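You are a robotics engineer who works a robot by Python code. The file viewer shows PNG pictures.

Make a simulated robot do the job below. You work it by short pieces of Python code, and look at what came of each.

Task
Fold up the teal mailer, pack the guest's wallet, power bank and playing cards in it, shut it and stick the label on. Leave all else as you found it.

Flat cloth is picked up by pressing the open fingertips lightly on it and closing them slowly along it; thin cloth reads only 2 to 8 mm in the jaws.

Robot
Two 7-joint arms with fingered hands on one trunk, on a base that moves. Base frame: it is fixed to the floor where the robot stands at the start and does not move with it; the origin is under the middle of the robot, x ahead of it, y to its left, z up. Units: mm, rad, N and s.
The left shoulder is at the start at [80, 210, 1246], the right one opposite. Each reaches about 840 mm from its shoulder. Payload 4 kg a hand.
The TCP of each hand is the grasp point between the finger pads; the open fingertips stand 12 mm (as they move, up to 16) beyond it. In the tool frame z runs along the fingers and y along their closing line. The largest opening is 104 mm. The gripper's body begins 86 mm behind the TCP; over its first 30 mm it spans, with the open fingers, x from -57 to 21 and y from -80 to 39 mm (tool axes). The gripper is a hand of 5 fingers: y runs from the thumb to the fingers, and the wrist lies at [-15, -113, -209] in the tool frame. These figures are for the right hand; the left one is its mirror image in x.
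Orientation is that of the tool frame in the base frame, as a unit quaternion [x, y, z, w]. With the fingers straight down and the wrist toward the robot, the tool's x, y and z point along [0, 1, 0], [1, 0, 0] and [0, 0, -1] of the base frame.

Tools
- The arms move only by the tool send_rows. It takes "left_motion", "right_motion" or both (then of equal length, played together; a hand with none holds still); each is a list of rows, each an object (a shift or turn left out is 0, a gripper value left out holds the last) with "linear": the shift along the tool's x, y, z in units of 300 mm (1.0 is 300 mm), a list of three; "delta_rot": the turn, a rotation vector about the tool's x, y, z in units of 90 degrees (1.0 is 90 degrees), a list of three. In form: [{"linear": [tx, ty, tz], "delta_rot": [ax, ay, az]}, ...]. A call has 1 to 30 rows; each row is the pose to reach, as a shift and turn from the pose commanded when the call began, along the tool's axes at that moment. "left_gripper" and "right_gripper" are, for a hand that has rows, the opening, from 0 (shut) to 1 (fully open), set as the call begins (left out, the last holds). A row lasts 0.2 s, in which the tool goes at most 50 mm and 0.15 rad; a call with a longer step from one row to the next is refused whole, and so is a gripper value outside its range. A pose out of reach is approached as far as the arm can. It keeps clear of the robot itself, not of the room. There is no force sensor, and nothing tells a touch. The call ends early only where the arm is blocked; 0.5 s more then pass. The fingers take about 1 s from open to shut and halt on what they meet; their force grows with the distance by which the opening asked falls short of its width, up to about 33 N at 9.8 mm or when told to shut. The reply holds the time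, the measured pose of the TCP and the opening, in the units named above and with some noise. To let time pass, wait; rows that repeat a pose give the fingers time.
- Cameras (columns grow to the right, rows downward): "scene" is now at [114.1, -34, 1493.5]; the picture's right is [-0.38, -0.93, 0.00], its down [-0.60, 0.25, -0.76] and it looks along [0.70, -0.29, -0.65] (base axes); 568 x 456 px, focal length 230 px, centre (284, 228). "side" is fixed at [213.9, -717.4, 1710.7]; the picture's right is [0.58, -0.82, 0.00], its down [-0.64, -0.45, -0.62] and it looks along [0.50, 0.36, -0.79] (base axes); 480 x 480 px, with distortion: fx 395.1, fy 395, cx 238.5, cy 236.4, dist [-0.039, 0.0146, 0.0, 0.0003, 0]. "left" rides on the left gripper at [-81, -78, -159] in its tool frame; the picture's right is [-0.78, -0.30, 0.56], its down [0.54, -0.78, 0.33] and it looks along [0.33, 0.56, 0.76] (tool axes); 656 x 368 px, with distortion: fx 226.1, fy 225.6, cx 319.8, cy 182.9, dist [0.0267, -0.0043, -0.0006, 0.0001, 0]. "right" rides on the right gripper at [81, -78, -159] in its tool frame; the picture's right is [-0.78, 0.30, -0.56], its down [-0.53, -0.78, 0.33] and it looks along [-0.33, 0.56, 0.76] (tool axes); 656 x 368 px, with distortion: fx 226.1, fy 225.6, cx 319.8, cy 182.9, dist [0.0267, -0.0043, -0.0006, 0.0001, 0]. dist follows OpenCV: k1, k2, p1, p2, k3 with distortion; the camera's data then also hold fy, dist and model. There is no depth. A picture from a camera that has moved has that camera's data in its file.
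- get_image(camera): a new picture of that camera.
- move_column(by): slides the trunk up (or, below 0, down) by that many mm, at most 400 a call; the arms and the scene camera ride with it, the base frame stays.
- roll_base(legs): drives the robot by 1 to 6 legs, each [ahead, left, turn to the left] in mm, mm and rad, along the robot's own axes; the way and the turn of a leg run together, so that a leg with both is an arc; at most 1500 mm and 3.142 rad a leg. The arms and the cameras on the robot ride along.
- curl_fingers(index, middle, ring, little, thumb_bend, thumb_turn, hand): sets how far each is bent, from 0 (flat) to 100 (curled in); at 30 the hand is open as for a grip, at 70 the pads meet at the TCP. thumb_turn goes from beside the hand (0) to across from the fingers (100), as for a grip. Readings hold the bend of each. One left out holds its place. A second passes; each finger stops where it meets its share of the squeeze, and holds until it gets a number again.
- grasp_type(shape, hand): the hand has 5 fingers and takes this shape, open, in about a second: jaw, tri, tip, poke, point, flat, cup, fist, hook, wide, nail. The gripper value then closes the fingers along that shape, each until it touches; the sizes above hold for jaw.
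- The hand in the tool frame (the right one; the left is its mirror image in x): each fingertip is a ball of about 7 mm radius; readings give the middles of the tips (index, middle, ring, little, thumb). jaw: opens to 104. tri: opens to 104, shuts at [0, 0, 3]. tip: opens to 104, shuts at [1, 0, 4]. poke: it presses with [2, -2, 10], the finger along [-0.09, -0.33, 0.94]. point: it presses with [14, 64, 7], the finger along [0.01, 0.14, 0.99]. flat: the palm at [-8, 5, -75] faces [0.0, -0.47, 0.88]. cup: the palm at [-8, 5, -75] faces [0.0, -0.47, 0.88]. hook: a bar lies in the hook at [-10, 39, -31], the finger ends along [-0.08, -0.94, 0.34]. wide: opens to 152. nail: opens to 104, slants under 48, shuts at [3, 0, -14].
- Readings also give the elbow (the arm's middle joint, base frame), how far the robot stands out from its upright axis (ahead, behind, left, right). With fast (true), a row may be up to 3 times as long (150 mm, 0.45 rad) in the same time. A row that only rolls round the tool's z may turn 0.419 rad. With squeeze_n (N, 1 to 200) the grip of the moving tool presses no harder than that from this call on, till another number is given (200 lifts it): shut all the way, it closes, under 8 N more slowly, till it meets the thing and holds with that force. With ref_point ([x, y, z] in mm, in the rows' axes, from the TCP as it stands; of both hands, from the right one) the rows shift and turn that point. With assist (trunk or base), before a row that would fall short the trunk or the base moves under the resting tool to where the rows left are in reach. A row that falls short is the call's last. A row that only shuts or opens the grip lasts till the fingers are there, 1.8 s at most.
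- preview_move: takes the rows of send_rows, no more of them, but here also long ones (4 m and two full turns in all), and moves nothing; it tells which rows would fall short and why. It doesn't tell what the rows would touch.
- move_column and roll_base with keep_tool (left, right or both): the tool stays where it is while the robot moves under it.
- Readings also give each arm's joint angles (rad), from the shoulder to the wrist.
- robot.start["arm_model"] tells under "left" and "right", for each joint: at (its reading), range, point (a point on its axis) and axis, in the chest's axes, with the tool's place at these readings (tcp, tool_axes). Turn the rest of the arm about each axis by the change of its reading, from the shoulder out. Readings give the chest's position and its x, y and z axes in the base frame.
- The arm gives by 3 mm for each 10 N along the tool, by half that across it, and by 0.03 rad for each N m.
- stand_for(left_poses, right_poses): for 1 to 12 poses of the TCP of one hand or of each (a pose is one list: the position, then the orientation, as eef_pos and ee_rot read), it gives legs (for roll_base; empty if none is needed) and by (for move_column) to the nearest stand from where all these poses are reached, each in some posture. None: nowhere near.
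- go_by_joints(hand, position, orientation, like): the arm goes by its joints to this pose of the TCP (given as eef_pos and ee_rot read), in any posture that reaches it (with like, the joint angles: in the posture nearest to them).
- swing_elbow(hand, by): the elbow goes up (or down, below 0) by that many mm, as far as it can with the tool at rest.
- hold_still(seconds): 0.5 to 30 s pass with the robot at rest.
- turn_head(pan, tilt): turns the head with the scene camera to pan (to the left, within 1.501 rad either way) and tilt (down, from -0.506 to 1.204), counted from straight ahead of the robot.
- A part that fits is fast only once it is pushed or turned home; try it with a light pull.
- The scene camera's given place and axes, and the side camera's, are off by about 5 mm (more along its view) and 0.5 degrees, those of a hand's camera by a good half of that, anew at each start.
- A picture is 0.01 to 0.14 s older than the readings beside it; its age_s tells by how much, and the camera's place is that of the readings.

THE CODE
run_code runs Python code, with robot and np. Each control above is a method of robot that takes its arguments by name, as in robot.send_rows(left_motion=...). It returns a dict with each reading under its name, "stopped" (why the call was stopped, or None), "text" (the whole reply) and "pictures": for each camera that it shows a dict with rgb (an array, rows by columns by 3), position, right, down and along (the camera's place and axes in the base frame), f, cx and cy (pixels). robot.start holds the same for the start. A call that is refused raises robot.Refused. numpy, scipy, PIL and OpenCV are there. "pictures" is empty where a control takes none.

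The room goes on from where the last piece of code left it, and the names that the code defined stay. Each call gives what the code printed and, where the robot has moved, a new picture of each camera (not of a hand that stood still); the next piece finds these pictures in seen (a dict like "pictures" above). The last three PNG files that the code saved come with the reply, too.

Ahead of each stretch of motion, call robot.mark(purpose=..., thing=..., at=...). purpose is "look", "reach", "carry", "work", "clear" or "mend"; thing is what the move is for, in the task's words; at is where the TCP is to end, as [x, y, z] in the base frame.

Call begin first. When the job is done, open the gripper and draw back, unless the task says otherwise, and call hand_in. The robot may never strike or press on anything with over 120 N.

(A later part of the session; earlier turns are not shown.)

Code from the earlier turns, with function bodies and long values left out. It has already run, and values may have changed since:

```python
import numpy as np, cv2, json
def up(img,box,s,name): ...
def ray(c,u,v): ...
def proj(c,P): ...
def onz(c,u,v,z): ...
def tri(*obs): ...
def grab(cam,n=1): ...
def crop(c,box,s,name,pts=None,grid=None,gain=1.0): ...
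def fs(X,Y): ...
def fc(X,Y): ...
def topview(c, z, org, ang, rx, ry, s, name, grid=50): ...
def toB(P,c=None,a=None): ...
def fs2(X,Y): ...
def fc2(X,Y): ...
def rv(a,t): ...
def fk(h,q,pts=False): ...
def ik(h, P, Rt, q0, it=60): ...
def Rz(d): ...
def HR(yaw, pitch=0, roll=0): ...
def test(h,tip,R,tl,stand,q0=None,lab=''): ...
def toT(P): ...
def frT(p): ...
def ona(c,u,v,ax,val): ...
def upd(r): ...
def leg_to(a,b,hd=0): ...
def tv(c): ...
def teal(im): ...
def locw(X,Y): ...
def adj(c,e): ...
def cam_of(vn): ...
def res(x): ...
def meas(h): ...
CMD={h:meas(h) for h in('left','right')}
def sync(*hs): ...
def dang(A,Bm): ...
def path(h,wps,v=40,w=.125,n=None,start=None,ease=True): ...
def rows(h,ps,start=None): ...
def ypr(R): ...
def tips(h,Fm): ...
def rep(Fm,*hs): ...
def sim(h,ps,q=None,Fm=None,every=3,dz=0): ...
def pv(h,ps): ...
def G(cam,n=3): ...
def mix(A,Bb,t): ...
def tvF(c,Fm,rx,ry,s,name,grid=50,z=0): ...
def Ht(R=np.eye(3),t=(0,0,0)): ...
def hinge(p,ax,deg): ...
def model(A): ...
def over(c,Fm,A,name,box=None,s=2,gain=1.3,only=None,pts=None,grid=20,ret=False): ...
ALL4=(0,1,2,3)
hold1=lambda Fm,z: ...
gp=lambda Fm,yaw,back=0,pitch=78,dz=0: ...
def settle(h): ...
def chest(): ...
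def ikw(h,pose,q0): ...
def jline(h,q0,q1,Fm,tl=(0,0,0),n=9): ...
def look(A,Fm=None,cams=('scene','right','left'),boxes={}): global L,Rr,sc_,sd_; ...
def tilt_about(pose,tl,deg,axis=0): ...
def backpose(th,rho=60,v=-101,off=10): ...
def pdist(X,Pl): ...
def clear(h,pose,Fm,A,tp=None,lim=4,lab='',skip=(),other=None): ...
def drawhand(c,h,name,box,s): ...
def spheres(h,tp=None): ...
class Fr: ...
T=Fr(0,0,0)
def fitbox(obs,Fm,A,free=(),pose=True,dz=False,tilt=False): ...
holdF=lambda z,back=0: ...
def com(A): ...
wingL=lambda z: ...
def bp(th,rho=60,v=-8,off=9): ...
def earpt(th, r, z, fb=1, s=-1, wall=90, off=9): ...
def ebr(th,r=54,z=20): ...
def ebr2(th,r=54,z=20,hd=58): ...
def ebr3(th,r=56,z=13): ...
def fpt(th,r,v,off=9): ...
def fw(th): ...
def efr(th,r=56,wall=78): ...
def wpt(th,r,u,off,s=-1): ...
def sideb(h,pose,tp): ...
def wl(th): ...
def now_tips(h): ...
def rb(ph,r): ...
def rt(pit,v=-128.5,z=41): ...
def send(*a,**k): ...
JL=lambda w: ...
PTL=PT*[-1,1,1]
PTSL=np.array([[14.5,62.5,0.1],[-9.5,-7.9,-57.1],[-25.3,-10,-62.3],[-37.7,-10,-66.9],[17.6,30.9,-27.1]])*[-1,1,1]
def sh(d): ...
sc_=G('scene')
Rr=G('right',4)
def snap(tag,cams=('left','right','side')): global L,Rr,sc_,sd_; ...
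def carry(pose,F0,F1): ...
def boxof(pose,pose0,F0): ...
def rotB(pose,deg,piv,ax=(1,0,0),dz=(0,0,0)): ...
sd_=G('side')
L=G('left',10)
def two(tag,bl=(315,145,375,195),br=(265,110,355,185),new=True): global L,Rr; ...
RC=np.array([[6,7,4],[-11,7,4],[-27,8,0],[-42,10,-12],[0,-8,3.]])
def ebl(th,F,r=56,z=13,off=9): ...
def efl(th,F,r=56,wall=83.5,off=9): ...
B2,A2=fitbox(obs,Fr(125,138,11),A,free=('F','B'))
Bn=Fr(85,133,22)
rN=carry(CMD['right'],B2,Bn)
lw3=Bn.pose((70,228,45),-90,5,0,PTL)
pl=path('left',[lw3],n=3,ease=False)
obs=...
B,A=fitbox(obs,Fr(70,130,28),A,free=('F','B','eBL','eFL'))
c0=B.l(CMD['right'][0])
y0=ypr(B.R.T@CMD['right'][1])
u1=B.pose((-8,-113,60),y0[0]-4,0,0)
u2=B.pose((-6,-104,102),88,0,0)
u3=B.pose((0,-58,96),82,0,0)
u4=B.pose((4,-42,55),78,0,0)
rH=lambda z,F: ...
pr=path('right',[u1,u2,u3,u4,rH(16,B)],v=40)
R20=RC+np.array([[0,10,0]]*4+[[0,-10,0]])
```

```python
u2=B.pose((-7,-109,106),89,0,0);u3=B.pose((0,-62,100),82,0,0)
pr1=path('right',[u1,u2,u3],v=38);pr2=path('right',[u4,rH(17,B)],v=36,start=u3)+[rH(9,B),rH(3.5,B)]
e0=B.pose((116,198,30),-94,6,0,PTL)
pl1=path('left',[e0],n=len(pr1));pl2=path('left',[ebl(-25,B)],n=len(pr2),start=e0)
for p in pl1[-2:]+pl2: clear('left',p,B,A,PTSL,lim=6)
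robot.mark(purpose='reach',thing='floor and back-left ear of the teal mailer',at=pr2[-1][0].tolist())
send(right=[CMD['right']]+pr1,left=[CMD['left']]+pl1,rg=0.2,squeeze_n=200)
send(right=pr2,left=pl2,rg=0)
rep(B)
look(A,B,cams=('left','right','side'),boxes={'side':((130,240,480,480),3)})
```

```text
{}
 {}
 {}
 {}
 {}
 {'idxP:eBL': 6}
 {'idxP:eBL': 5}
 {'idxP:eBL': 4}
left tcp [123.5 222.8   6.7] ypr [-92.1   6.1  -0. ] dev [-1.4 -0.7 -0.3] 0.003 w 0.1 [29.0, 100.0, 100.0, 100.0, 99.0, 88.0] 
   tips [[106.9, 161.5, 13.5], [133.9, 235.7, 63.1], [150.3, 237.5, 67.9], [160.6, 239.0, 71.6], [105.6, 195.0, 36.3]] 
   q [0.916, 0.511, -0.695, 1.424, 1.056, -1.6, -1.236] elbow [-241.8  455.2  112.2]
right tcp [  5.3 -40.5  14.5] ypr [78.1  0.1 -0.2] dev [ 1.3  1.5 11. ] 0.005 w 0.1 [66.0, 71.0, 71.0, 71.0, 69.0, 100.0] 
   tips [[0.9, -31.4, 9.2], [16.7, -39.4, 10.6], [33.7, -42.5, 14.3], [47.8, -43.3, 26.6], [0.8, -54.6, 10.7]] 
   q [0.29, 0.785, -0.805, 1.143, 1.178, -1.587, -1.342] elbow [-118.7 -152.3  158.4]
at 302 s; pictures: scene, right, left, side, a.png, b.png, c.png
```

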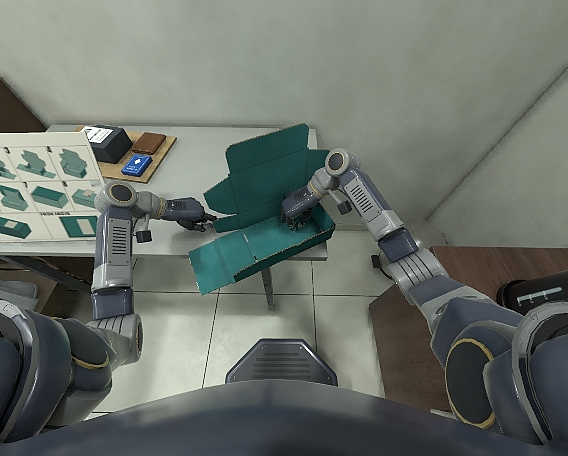

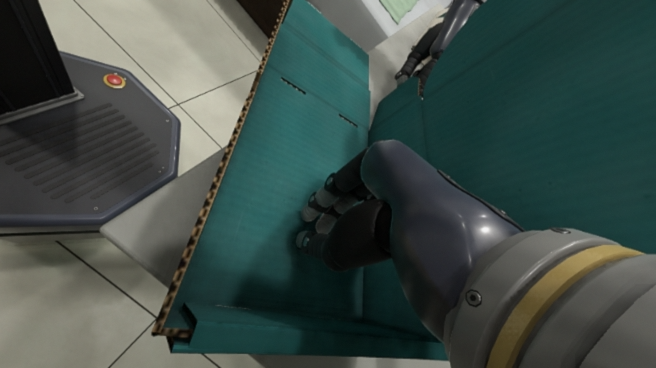

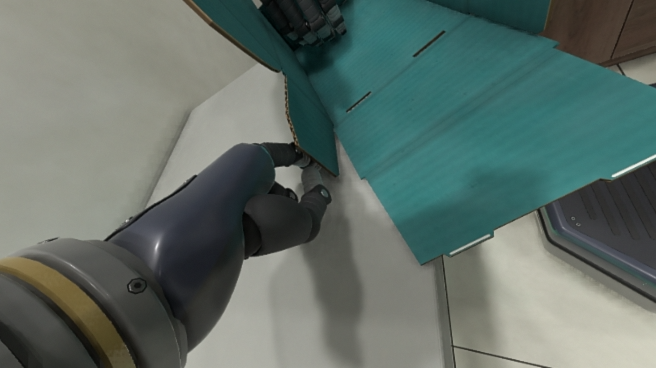

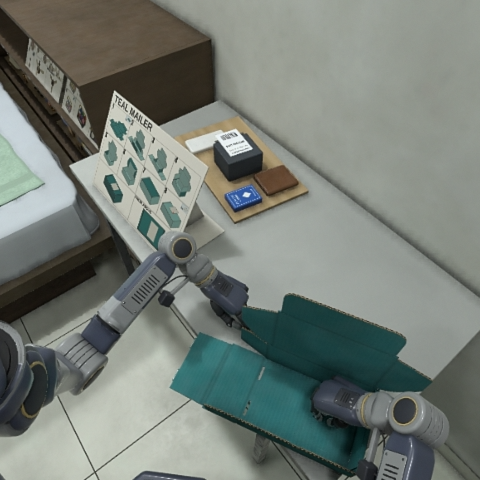

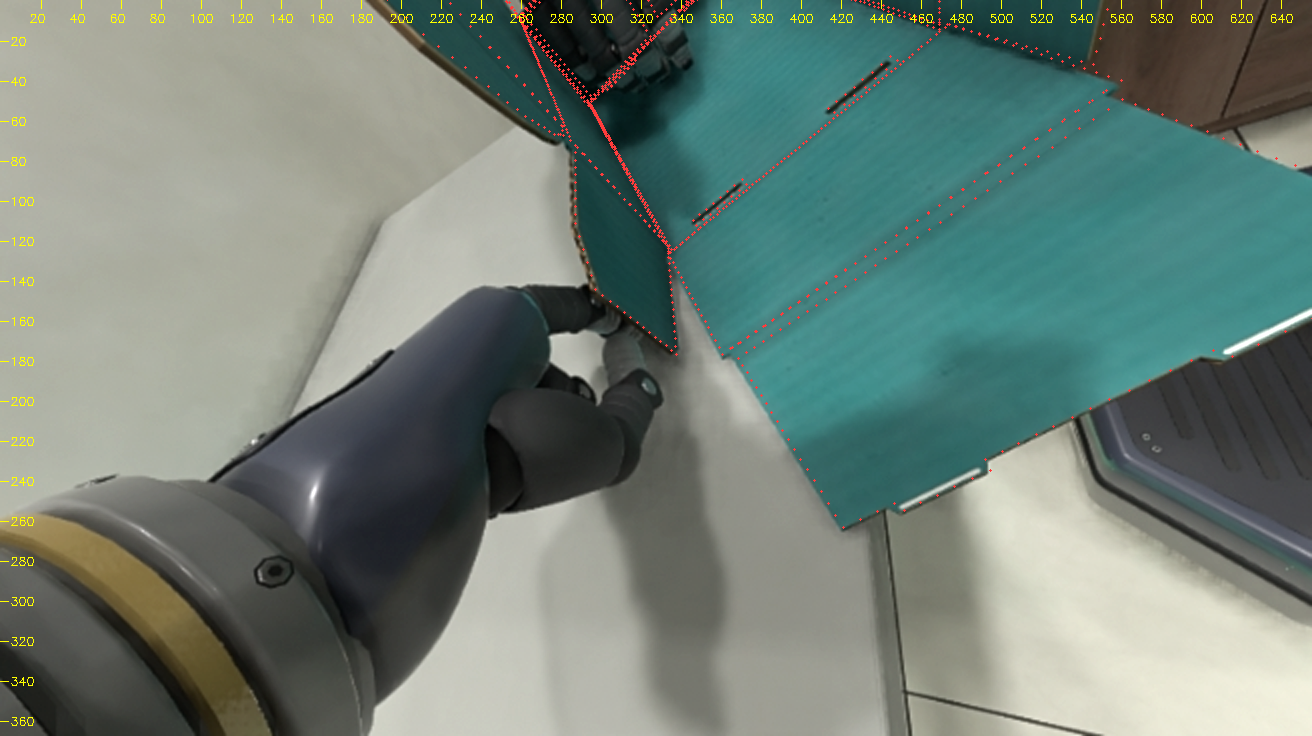

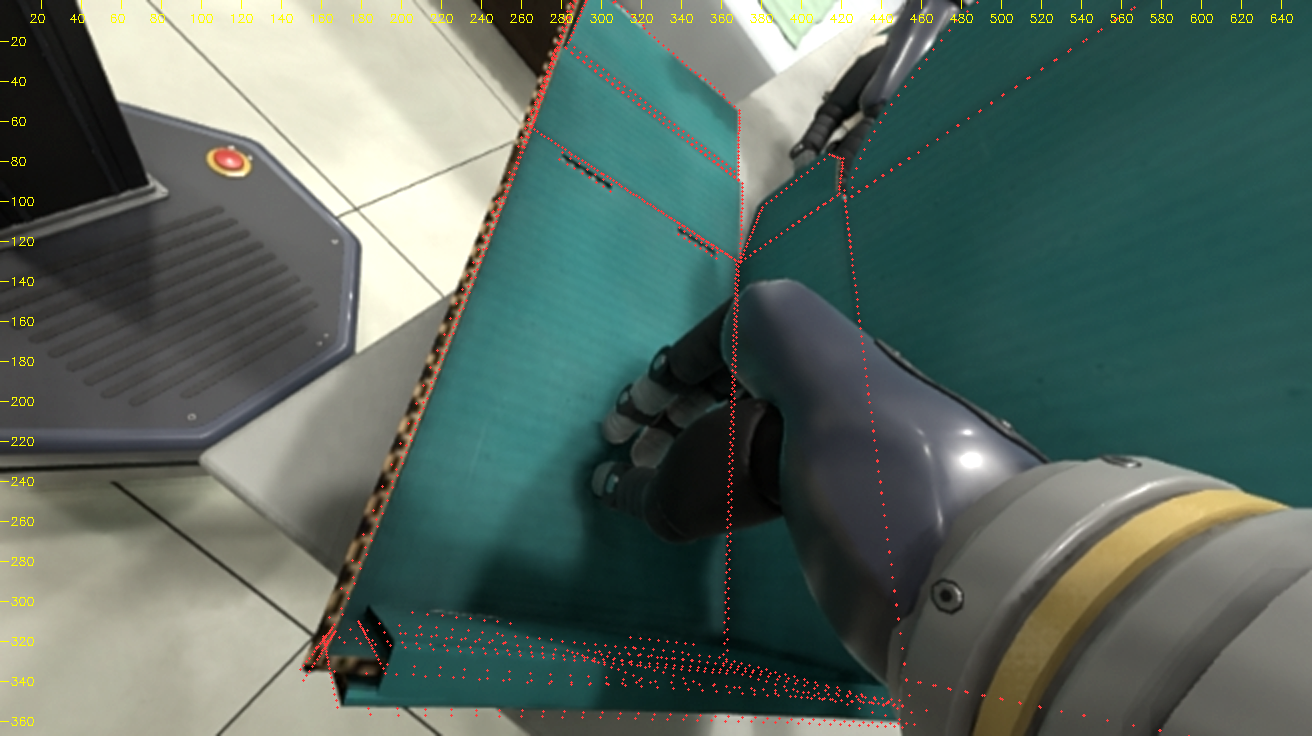

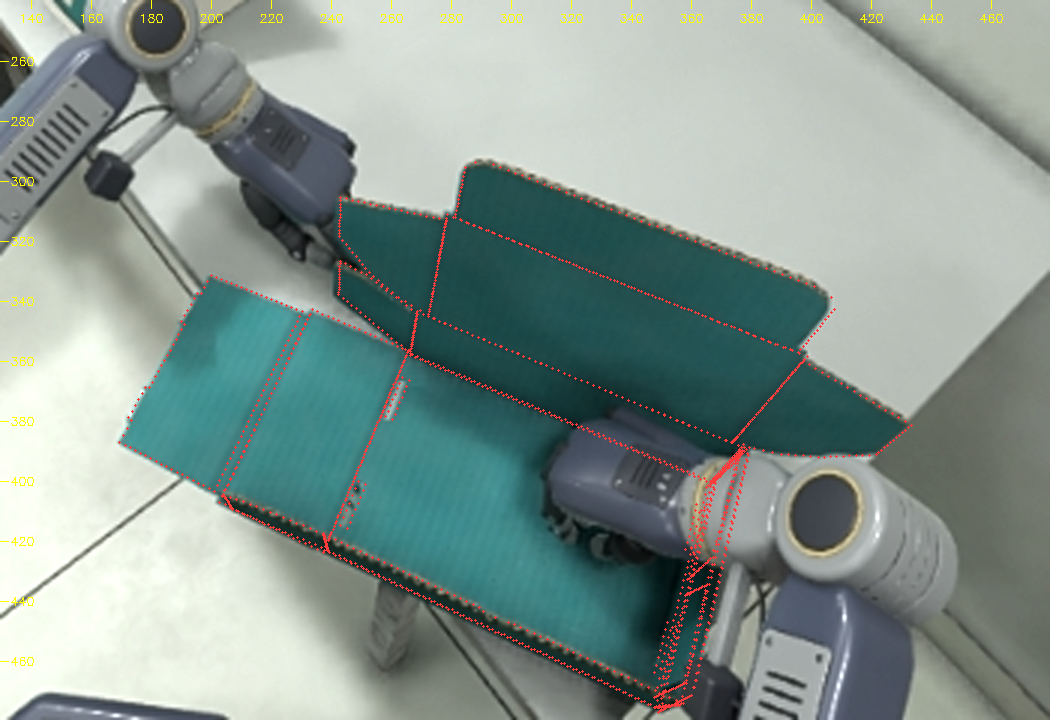

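```python
arc=[ebl(t,B) for t in (-14,0,18,38,58,78,98,118,136,151,160,164)]
back=[ebl(t,B) for t in (152,134,116,98,82)]
robot.mark(purpose='work',thing='back-left ear of the teal mailer',at=arc[-1][0].tolist())
send(left=arc+back+[B.pose((14,140,18),-68,14,0,PTL)])
rep(B)
A['eBL']=83
look(A,B,cams=('left','right','side'),boxes={'side':((130,240,480,480),3)})
```

```text
left tcp [  3.5 200.6   3.4] ypr [-68.   13.8   0.1] dev [-1.  -0.8 -0. ] 0.004 w 0.1 [29.0, 100.0, 100.0, 100.0, 99.0, 88.0] 
   tips [[14.0, 139.6, 17.8], [4.8, 223.5, 57.5], [18.8, 232.5, 62.0], [27.4, 238.5, 65.4], [-3.0, 171.9, 36.5]] 
   q [1.147, -0.279, -0.607, 2.016, 0.688, -1.504, -1.241] elbow [-361.5  254.7   96. ]
right tcp [  4.7 -43.9  12.1] ypr [78.1  0.2 -0.2] dev [ 0.7 -1.9  8.6] 0.006 w 0.1 [71.0, 73.0, 71.0, 71.0, 73.0, 100.0] 
   tips [[-0.2, -42.2, 8.5], [14.9, -47.7, 9.8], [33.6, -47.0, 12.2], [47.2, -46.7, 24.2], [6.4, -47.9, 10.3]] 
   q [0.29, 0.787, -0.803, 1.136, 1.178, -1.587, -1.351] elbow [-118.7 -152.3  158.4]
at 307 s; pictures: scene, left, side, a.png, b.png, c.png
```

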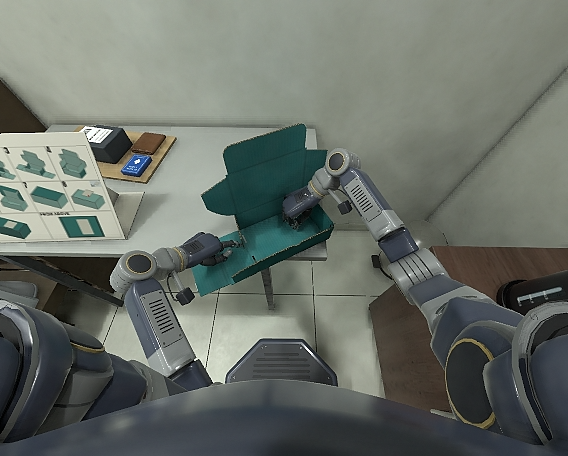

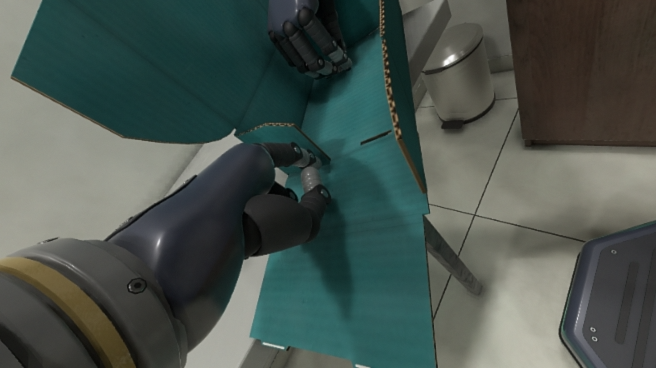

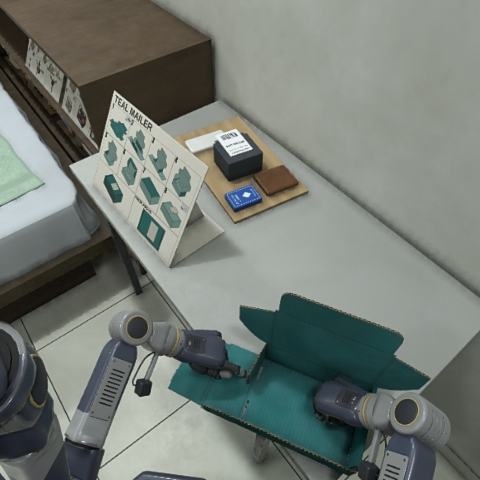

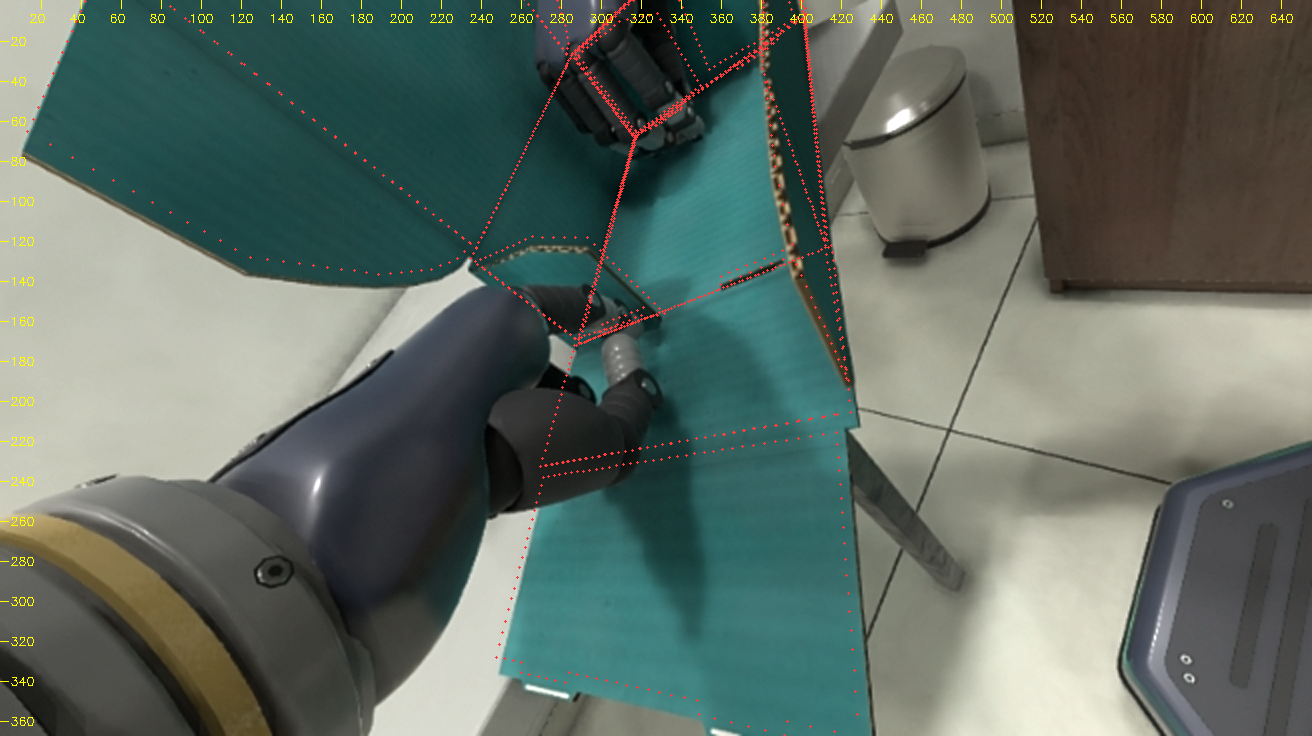

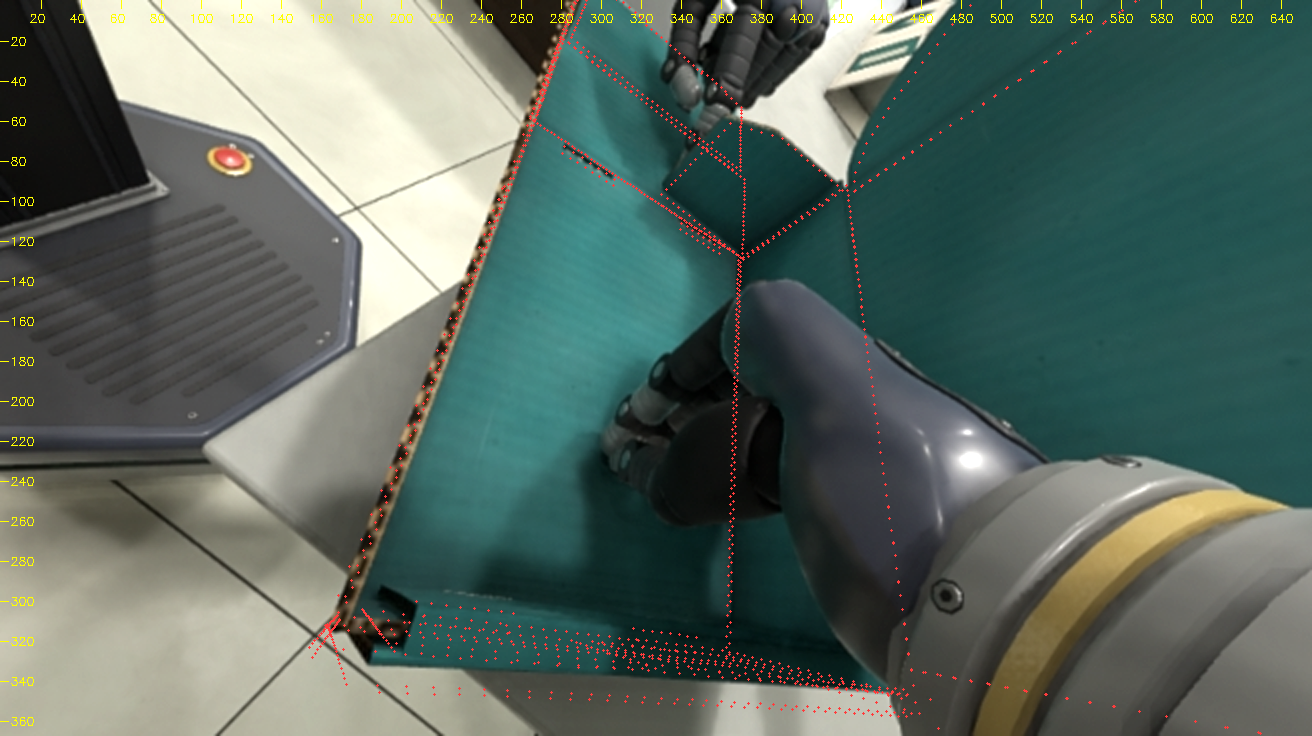

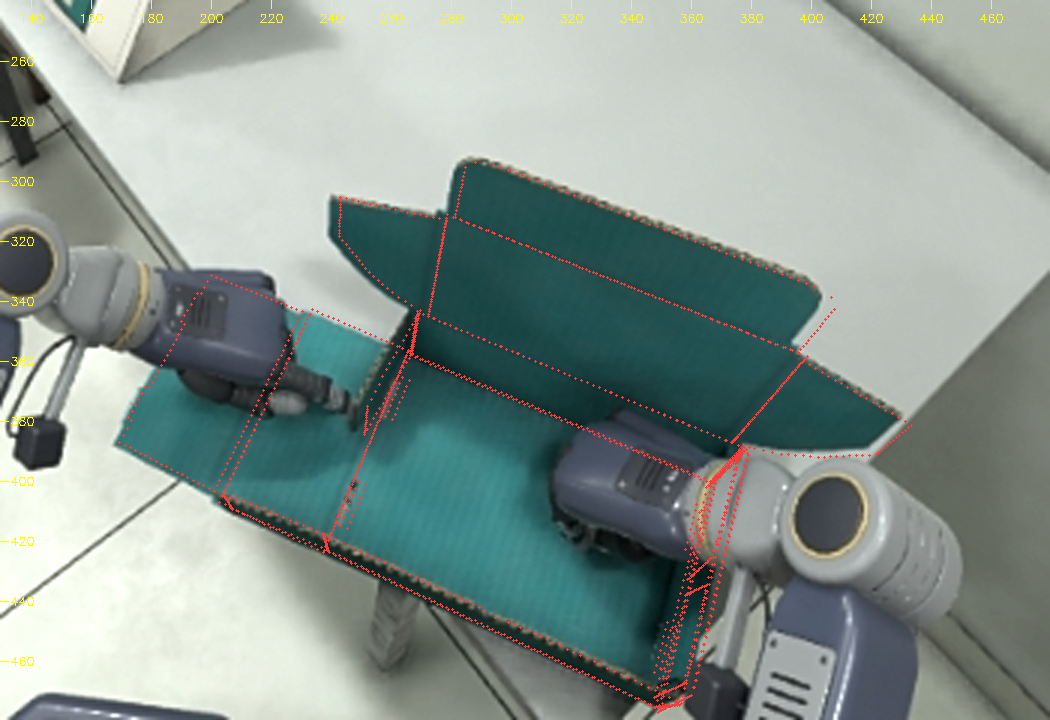

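```python
obs=[(L,(249.5,336.5),'iL',10),(L,(330,164),'eBL',1),(L,(294,125),'eBL',2),(L,(376,137),'slotL-1',ALL4),(L,(423.5,193),'eFL',2),(L,(429,213),'oL',1),(Rr,(294,81),'slotL-1',ALL4),(Rr,(166,312),'F',1),
(sd_,(239.5,304.5),'fL',5),(sd_,(429.5,378.5),'fR',5),(sd_,(167.5,387),'iL',1),(sd_,(202,404),'eFL',2)]
B,A=fitbox(obs,B,A,free=('F','B','eBL','eFL'))
a1=B.pose((-35,196,24),-70,13,0,PTL);a2=B.pose((-88,203,22),-70,12,0,PTL);a3=B.pose((-99,186,17),-68,12,0,PTL)
ap=path('left',[a1,a2,a3,efl(-12,B)],v=32)
for p in ap: clear('left',p,B,A,PTSL,lim=6,lab=str(B.l(p[0]+p[1]@PTL).round()))
arc=[efl(t,B) for t in (0,18,38,58,78,98,118,136,152,162,167)]
back=[efl(t,B) for t in (154,136,118,100,84)]
At=dict(A)
for t in (0,18,98,136,167):
    At['eFL']=t;clear('left',efl(t,B),B,At,PTSL,lab='f%d'%t,other=(CMD['right'],None))
print(robot.preview_move(left_motion=rows('left',ap+arc+back))['text'])
sim('left',ap+arc)
```

```text
Fr(73.6,136.2,27.8,z-0.1,rx-0.3,ry-0.1) {'F': 81.2, 'B': 90.4, 'eBL': 84.1, 'eFL': -4.2} res [-4.5, 5.0, 0.9, -1.1, -1.5, 0.7, -2.5, 3.9, -14.6, -49.9, -3.6, 4.9, 2.5, -1.8, -0.4, -15.6, -1.8, 0.2, -2.1, 0.2, -1.1, -1.5, -2.6, 1.0]
[  6. 150.  21.] {}
[ -9. 178.  23.] {}
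[-30. 195.  24.] {}
[-59. 200.  23.] {}
[-87. 203.  22.] {}
[-100.  181.   16.] {'idxP:eFL': 5, 'idxD:eFL': 5}
[-98. 168.  14.] {'idxP:eFL': 2, 'idxD:eFL': 3}
f0 {'idxP:eFL': -5, 'idxD:eFL': -4}
f18 {'idxP:eFL': 0, 'idxD:eFL': 0}
f98 {'idxD:eFL': 1}
f136 {'idxD:eFL': 1}
f167 {'idxD:eFL': 2, 'thD:eFL': 3}
every row is in reach
left fingertips at the last pose, as now bent (base frame): [[425.0, -575.0, 859.0], [418.0, -492.0, 899.0], [431.0, -485.0, 905.0], [442.0, -479.0, 910.0], [408.0, -542.0, 877.0]]
0 err 0 0.00 [1.17, -0.28, -0.55, 2.03, 0.72, -1.57, -1.29] el [-361.  254.   98.] wr [-139.  439.  181.]
3 err 0 0.00 [1.24, -0.45, -0.28, 2.17, 0.77, -1.81, -1.56] el [-366.  203.  119.] wr [-214.  454.  188.]
6 err 0 0.00 [1.21, -0.73, -0.25, 2.25, 0.68, -1.66, -1.7] el [-392.  141.  171.] wr [-240.  400.  180.]
9 err 0 0.00 [1.22, -0.39, -0.45, 2.09, 0.72, -1.75, -1.55] el [-366.  222.  111.] wr [-171.  440.  178.]
12 err 0 0.00 [1.16, -0.21, -0.68, 1.96, 0.76, -1.62, -1.43] el [-356.  276.   91.] wr [-108.  423.  177.]
15 err 0 0.00 [1.07, -0.33, -0.76, 2.01, 0.61, -1.47, -1.42] el [-379.  250.  102.] wr [-112.  366.  179.]
17 err 0 0.00 [1.05, -0.39, -0.76, 2.04, 0.57, -1.45, -1.42] el [-388.  238.  109.] wr [-120.  353.  180.]
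at 307 s; pictures: scene, side
```

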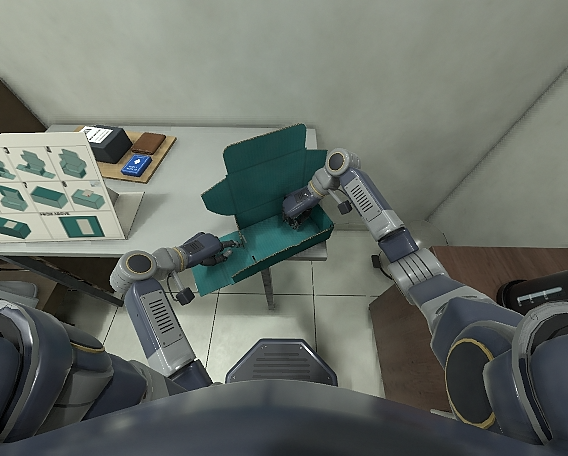

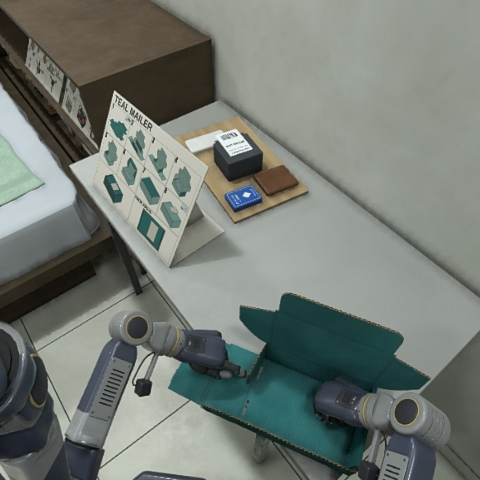

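```python
obs=[(L,(249.5,336.5),'iL',10),(L,(330,164),'eBL',1),(L,(294,125),'eBL',2),(L,(376,137),'slotL-1',ALL4),(L,(423.5,193),'eFL',1),(L,(429,213),'oL',1),(Rr,(294,81),'slotL-1',ALL4),
(sd_,(239.5,304.5),'fL',5),(sd_,(429.5,378.5),'fR',5),(sd_,(167.5,387),'iL',1),(sd_,(202,404),'eFL',2)]
B,A=fitbox(obs,Fr(75.6,130,27.5),A,free=('F','B','eBL','eFL'))
over(L,B,A,'a.png')
```

```text
Fr(73.9,132.2,28.2,z-0.0,rx-0.0,ry0.0) {'F': 82.9, 'B': 89.9, 'eBL': 79.6, 'eFL': -0.7} res [-1.9, 0.6, 1.4, -0.9, -1.8, 0.4, -0.4, -0.5, 0.2, 1.7, -0.1, -2.6, 0.3, -1.2, 0.0, 1.1, 0.3, 0.6, -0.3, 0.6, 0.1, 0.0]
at 307 s; pictures: a.png
```

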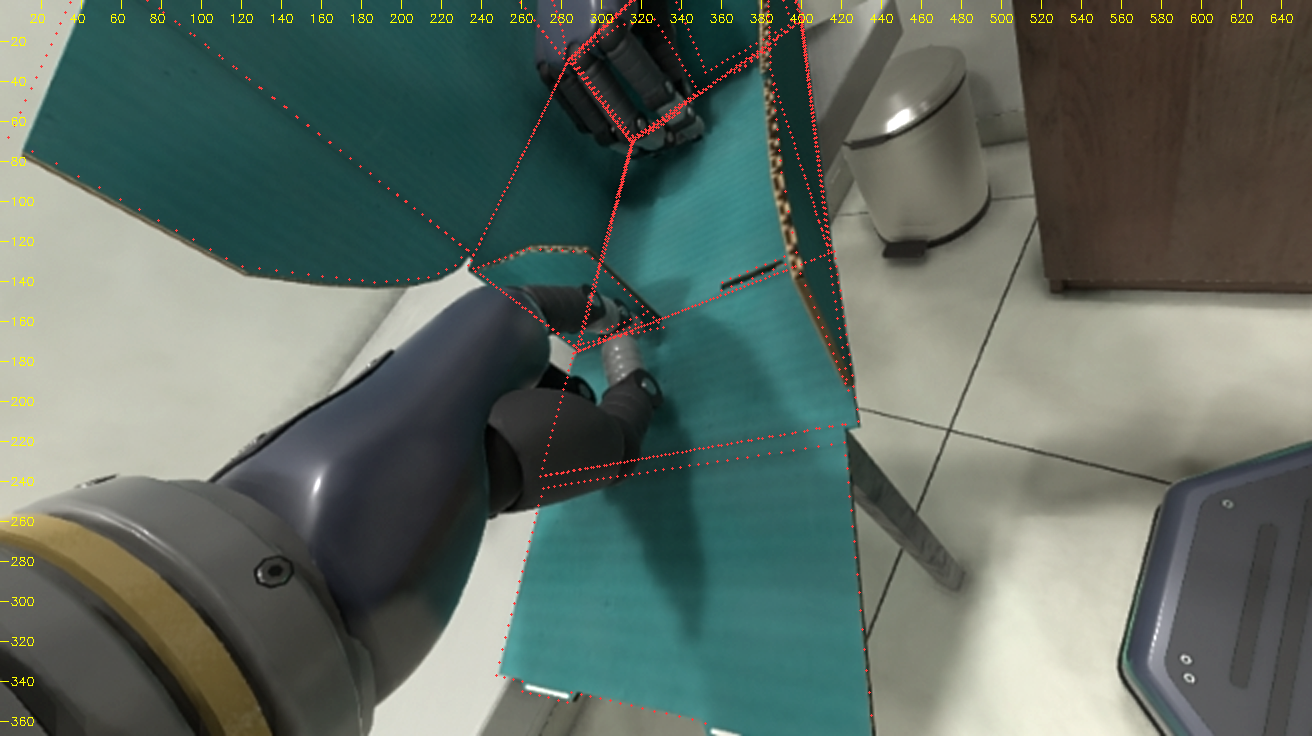

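```python
a1=B.pose((-35,197,24),-74,13,0,PTL);a2=B.pose((-86,204,22),-74,12,0,PTL);a3=B.pose((-99,187,17),-71,12,0,PTL)
ap=path('left',[a1,a2,a3,efl(-12,B)],v=32)
arc=[efl(t,B) for t in (2,20,39,59,79,99,119,137,153,164,170)]
back=[efl(t,B) for t in (156,137,118,100,84)]
robot.mark(purpose='reach',thing='front-left ear of the teal mailer',at=ap[-1][0].tolist())
send(left=ap);rep(B,'left')
robot.mark(purpose='work',thing='front-left ear of the teal mailer',at=arc[-1][0].tolist())
send(left=arc+back+[B.pose((-24,146,24),-84,14,5,PTL)])
rep(B)
A['eFL']=85
look(A,B,cams=('left','right','side'),boxes={'side':((130,240,480,480),3)})
```

```text
left tcp [-110.7  227.3    2.1] ypr [-67.8  12.1  -0.1] dev [-2.3 -2.4  0.5] 0.005 w 0.1 [29.0, 100.0, 100.0, 100.0, 99.0, 88.0] 
   tips [[-99.8, 166.0, 14.6], [-108.6, 248.8, 56.8], [-94.6, 257.6, 61.2], [-85.9, 263.6, 64.7], [-116.7, 197.7, 34.5]] 
   q [1.244, -0.777, -0.272, 2.269, 0.654, -1.66, -1.723] elbow [-387.1  130.8  180.7]
left tcp [-14.4 206.7  10.6] ypr [-84.   13.8   4.9] dev [ 0.6 -1.2 -0.1] 0.004 w 0.1 [28.0, 100.0, 100.0, 100.0, 99.0, 88.0] 
   tips [[-21.8, 144.1, 23.7], [-11.4, 227.8, 65.3], [4.1, 232.5, 71.1], [13.7, 235.9, 75.4], [-31.3, 180.6, 42.1]] 
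   q [1.239, -0.241, -0.637, 2.018, 0.759, -1.724, -1.482] elbow [-351.1  262.4   94.8]
right tcp [  3.4 -48.7  12.1] ypr [77.3  0.2 -0.2] dev [ 0.6 -1.8  8.6] 0.006 w 0.1 [71.0, 73.0, 71.0, 71.0, 73.0, 100.0] 
   tips [[-1.5, -47.0, 8.5], [13.5, -52.6, 9.8], [32.2, -52.2, 12.2], [45.8, -52.1, 24.2], [4.2, -53.4, 10.7]] 
   q [0.29, 0.787, -0.803, 1.136, 1.178, -1.587, -1.351] elbow [-118.7 -152.3  158.4]
at 312 s; pictures: scene, left, side, a.png, b.png, c.png
```

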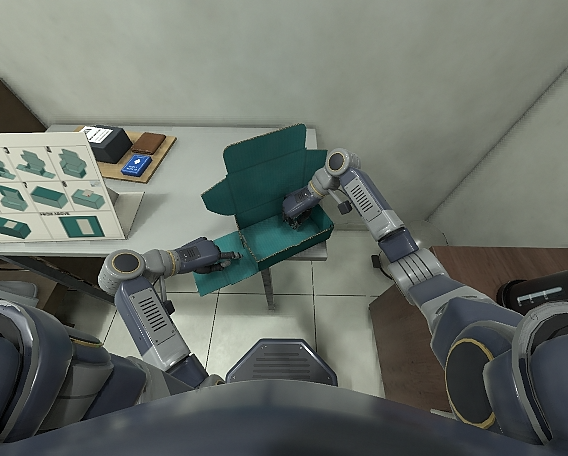

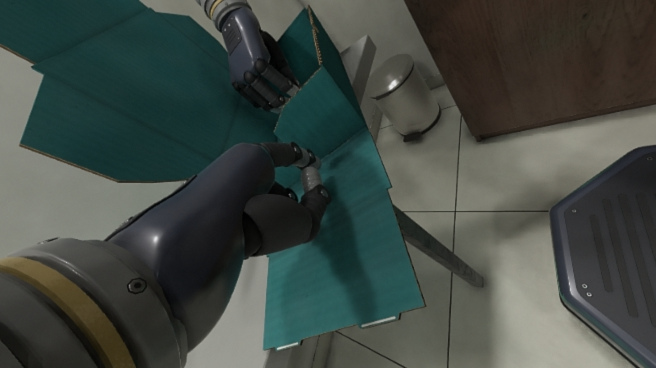

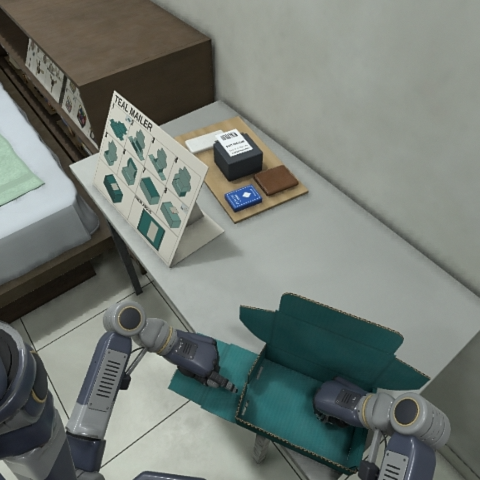

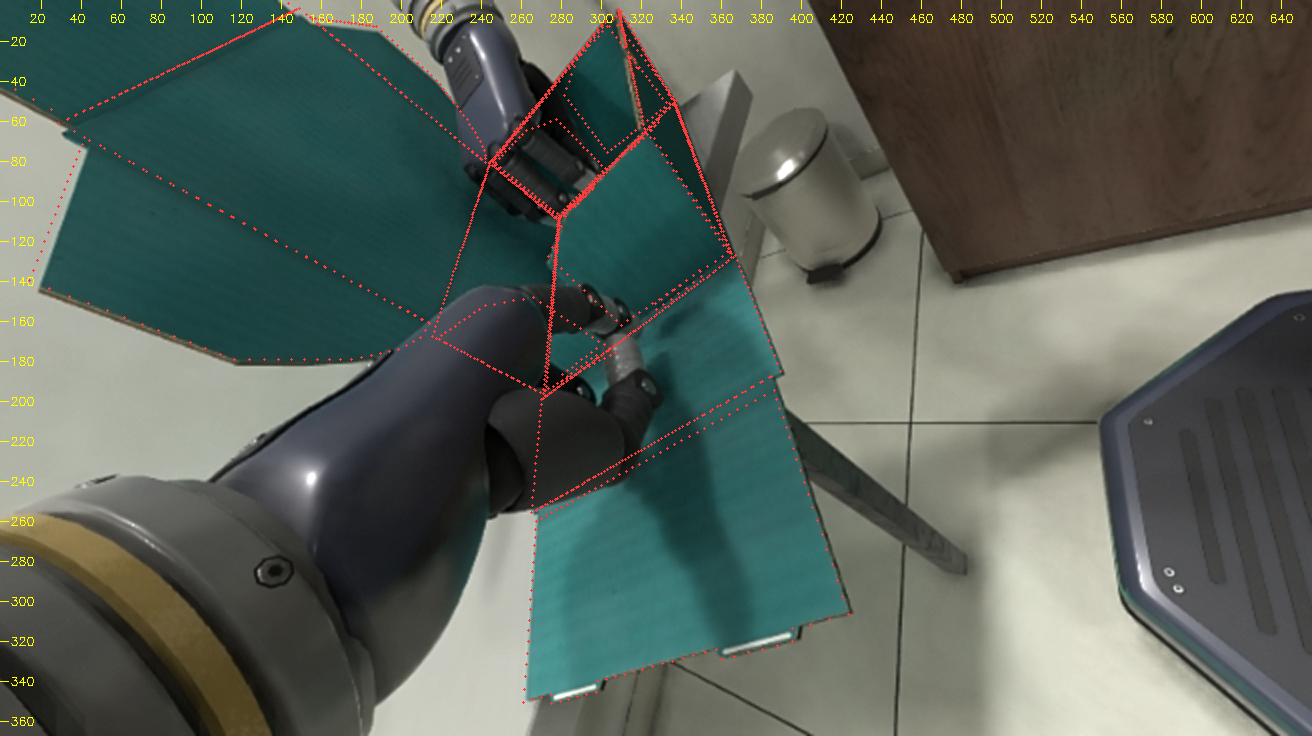

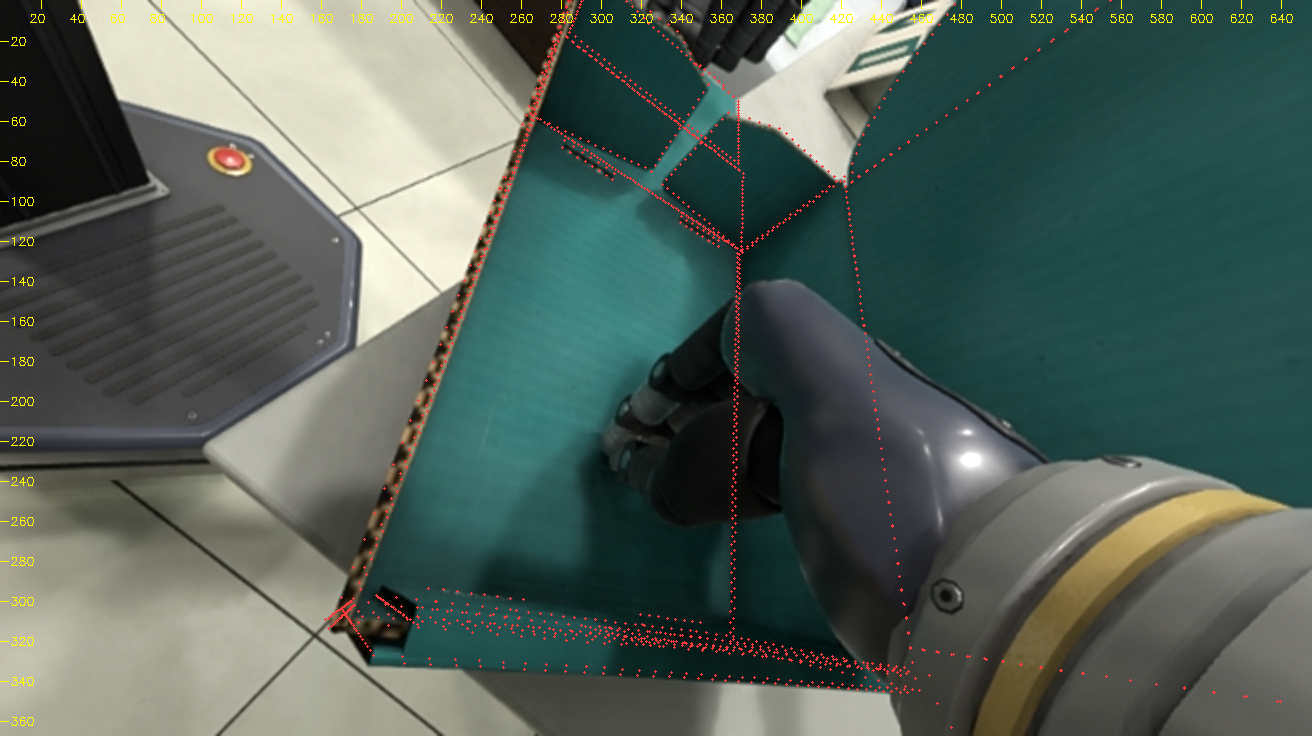

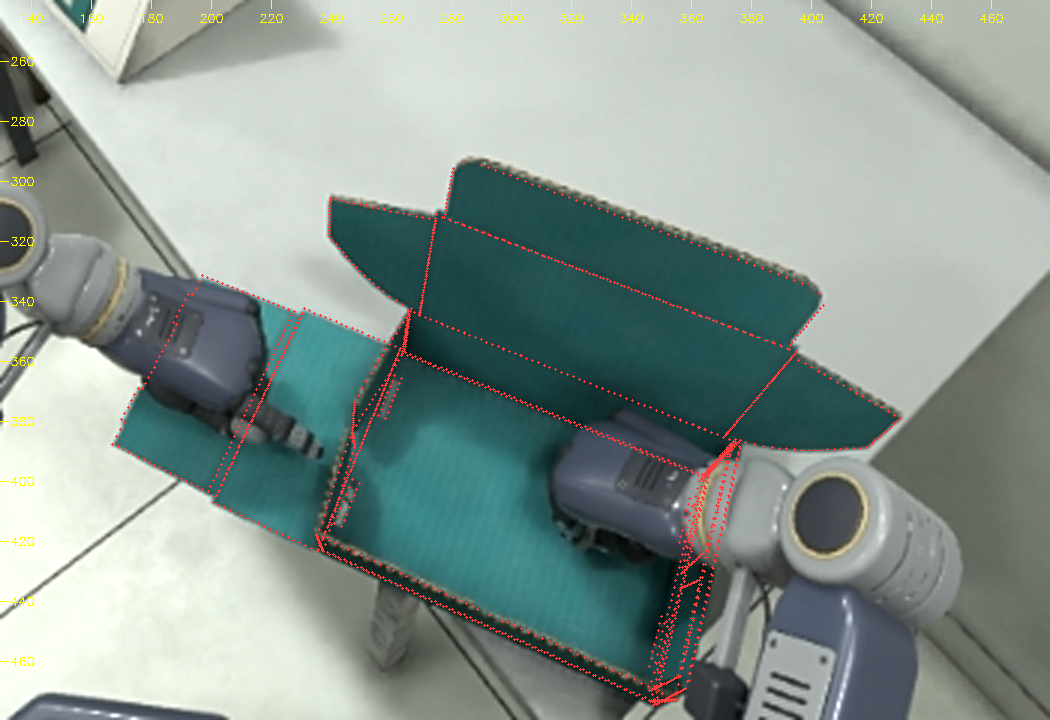

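```python
JML=np.array([11,35.,3.5]);JTL=np.array([0,-35.9,2.2]);J55L=JL(56)
def wlL(th,F):
    return F.pose(wpt(th,np.interp(th,[0,40,80],[151,147,140]),1,np.interp(th,[-3,0,15,35],[25,22,13,9]),1),-88,np.interp(th,[0,80],[57,45]),0,JML)
def rbL(ph,r,F):
    t=np.radians(ph);return F.pose((2,116-r*np.sin(t)+9*np.cos(t),80+r*np.cos(t)+9*np.sin(t)),-90,44,0,JML)
def rtL(pit,F,v=128.5,z=41): return F.pose((-9,v,z),-90,pit,0,JTL)
o1=B.pose((-15,230,34),-86,22,2,PTL);o2=B.pose((-8,305,22),-88,36,0,PTL)
out=path('left',[o1,o2],v=42)
i1=B.pose((1,305,-18),-88,52,0,JML);i2=B.pose((1,284,-33),-88,57,0,JML)
inn=path('left',[i1,i2,wlL(-3,B)],v=30,start=o2)
At=dict(A)
for p in out: clear('left',p,B,At,PTSL,lim=6)
clear('left',o2,B,At,JL(104),lim=10,lab='open')
for p in inn: clear('left',p,B,At,J55L,lim=8,lab=str(B.l(p[0]+p[1]@JML).round()))
for th in (0,10,20,35,50,65,80):
    At['oL']=th;clear('left',wlL(th,B),B,At,J55L,lim=3,lab='w%d'%th,other=(CMD['right'],None))
At.update(oL=90,eFL=90,eBL=90)
seq=[rbL(0,57,B),rbL(20,55,B),rbL(40,50,B),rbL(60,45,B),rbL(76,41,B),rtL(43,B),rtL(36,B),rtL(28,B),rtL(20,B),rtL(12,B),rtL(4,B)]
for p in seq:
    t=B.l(p[0]+p[1]@JML);d=np.array([116-t[1],t[2]-80]);ph=np.degrees(np.arctan2(d[0],d[1])+np.arcsin(9/np.linalg.norm(d)))
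    At.update(sL=ph/2,iL=ph/2);clear('left',p,B,At,J55L,lim=3,lab='%s ph%d'%(t.round(),ph),other=(CMD['right'],None))
allp=out[::2]+inn[::2]+[wlL(t,B) for t in (0,20,40,60,80)]+seq
print(robot.preview_move(left_motion=rows('left',allp))['text']);sim('left',allp)
```

```text
{}
 {}
 {}
 {}
 {}
open {}
[ 11. 324.  -0.] {}
[  4. 315.  -9.] {}
[  1. 302. -21.] {}
[  1. 280. -34.] {'midD:iL': 8}
[  1. 267. -34.] {'idxP:iL': -3, 'idxD:iL': -2, 'midP:iL': -3, 'midD:iL': -3, 'ringP:iL': 2, 'ringD:iL': 2}
w0 {'idxP:iL': 2, 'idxD:iL': -6, 'midP:iL': 1, 'midD:iL': -7, 'ringD:iL': -3}
w10 {'idxD:iL': -6, 'midD:iL': -6, 'ringD:iL': -5, 'litD:iL': 1}
w20 {'idxD:iL': -8, 'midD:iL': -8, 'ringD:iL': -5, 'litD:iL': 0}
w35 {'idxD:iL': -7, 'midD:iL': -8, 'ringD:iL': -3, 'litD:iL': 0}
w50 {'idxD:iL': -4, 'midD:iL': -4, 'ringD:iL': -1}
w65 {'idxD:iL': 0, 'midD:iL': 0}
w80 {'idxD:iL': 1, 'midD:iL': 1}
[  2. 125. 137.] ph0 {'idxD:iL': 0, 'midD:iL': -1, 'ringD:iL': 2}
[  2. 106. 135.] ph20 {'idxD:iL': 0, 'midD:iL': -1, 'ringD:iL': 2}
[  2.  91. 124.] ph39 {'idxD:iL': -1, 'midD:iL': -2, 'ringD:iL': 2}
[  2.  82. 110.] ph60 {'idxD:iL': -1, 'midD:iL': -2, 'ringD:iL': 2}
[ 2. 78. 99.] ph76 {'idxD:iL': -1, 'midD:iL': -2, 'ringD:iL': 1}
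[ 2. 76. 88.] ph90 {'thD:oL': 3, 'idxD:iL': -1, 'midD:iL': -2, 'ringD:iL': 1}
[ 2. 70. 82.] ph99 {'thD:oL': 2, 'idxD:iL': -2, 'midD:iL': -2, 'ringD:iL': 1}
[ 2. 65. 73.] ph107 {'thD:oL': 2, 'idxD:iL': -2, 'midD:iL': -2, 'ringD:iL': 0}
[ 2. 61. 64.] ph115 {'thD:oL': 2, 'idxD:iL': -2, 'midD:iL': -3, 'ringD:iL': 0}
[ 2. 59. 54.] ph122 {'thD:oL': 2, 'idxD:iL': -2, 'midD:iL': -3, 'ringD:iL': 0}
[ 2. 58. 45.] ph128 {'thD:oL': 2, 'idxD:iL': -2, 'midD:iL': -3, 'ringD:iL': 0}
every row is in reach
left fingertips at the last pose, as now bent (base frame): [[444.0, -678.0, 893.0], [451.0, -601.0, 945.0], [465.0, -595.0, 951.0], [477.0, -591.0, 955.0], [433.0, -646.0, 918.0]]
0 err 0 0.00 [1.29, -0.19, -0.58, 1.97, 0.85, -1.8, -1.53] el [-344.  274.   90.] wr [-137.  472.  181.]
1 err 8 0.00 [1.84, 0.05, -0.9, 1.69, 1.16, -1.98, -1.63] el [-330.  341.   81.] wr [-157.  577.  147.]
2 err 11 0.01 [1.84, 0.26, -0.9, 1.34, 1.41, -1.98, -1.78] el [-347.  399.   88.] wr [-174.  645.   86.]
3 err 15 0.01 [1.84, 0.26, -0.91, 1.26, 1.45, -1.98, -1.83] el [-347.  400.   88.] wr [-176.  647.   65.]
4 err 11 0.01 [1.84, 0.26, -0.99, 1.0, 1.61, -1.98, -2.02] el [-348.  400.   88.] wr [-184.  630.  -16.]
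6 err 3 0.00 [1.84, 0.16, -0.98, 1.01, 1.59, -1.98, -2.05] el [-340.  374.   84.] wr [-176.  597.  -34.]
7 err 19 0.01 [1.84, 0.11, -0.94, 1.3, 1.59, -1.98, -1.78] el [-336.  358.   82.] wr [-155.  596.   40.]
8 err 15 0.01 [1.84, 0.02, -0.92, 1.57, 1.55, -1.98, -1.56] el [-328.  332.   81.] wr [-147.  571.  106.]
9 err 0 0.00 [1.78, -0.1, -0.88, 1.79, 1.46, -1.98, -1.44] el [-320.  295.   84.] wr [-145.  531.  150.]
12 err 0 0.00 [1.64, -0.11, -1.11, 1.9, 1.33, -1.69, -1.31] el [-328.  297.   84.] wr [-91. 453. 185.]
15 err 0 0.00 [1.6, -0.2, -1.1, 1.79, 1.24, -1.64, -1.45] el [-329.  274.   89.] wr [-78. 429. 148.]
18 err 0 0.00 [1.54, -0.02, -1.32, 1.88, 1.06, -1.47, -1.18] el [-334.  332.   81.] wr [-61. 396. 191.]
21 err 0 0.00 [1.0, 0.49, -1.32, 1.89, 0.89, -1.36, -0.54] el [-258.  467.  114.] wr [-25. 330. 247.]
at 312 s; pictures: scene, side
```

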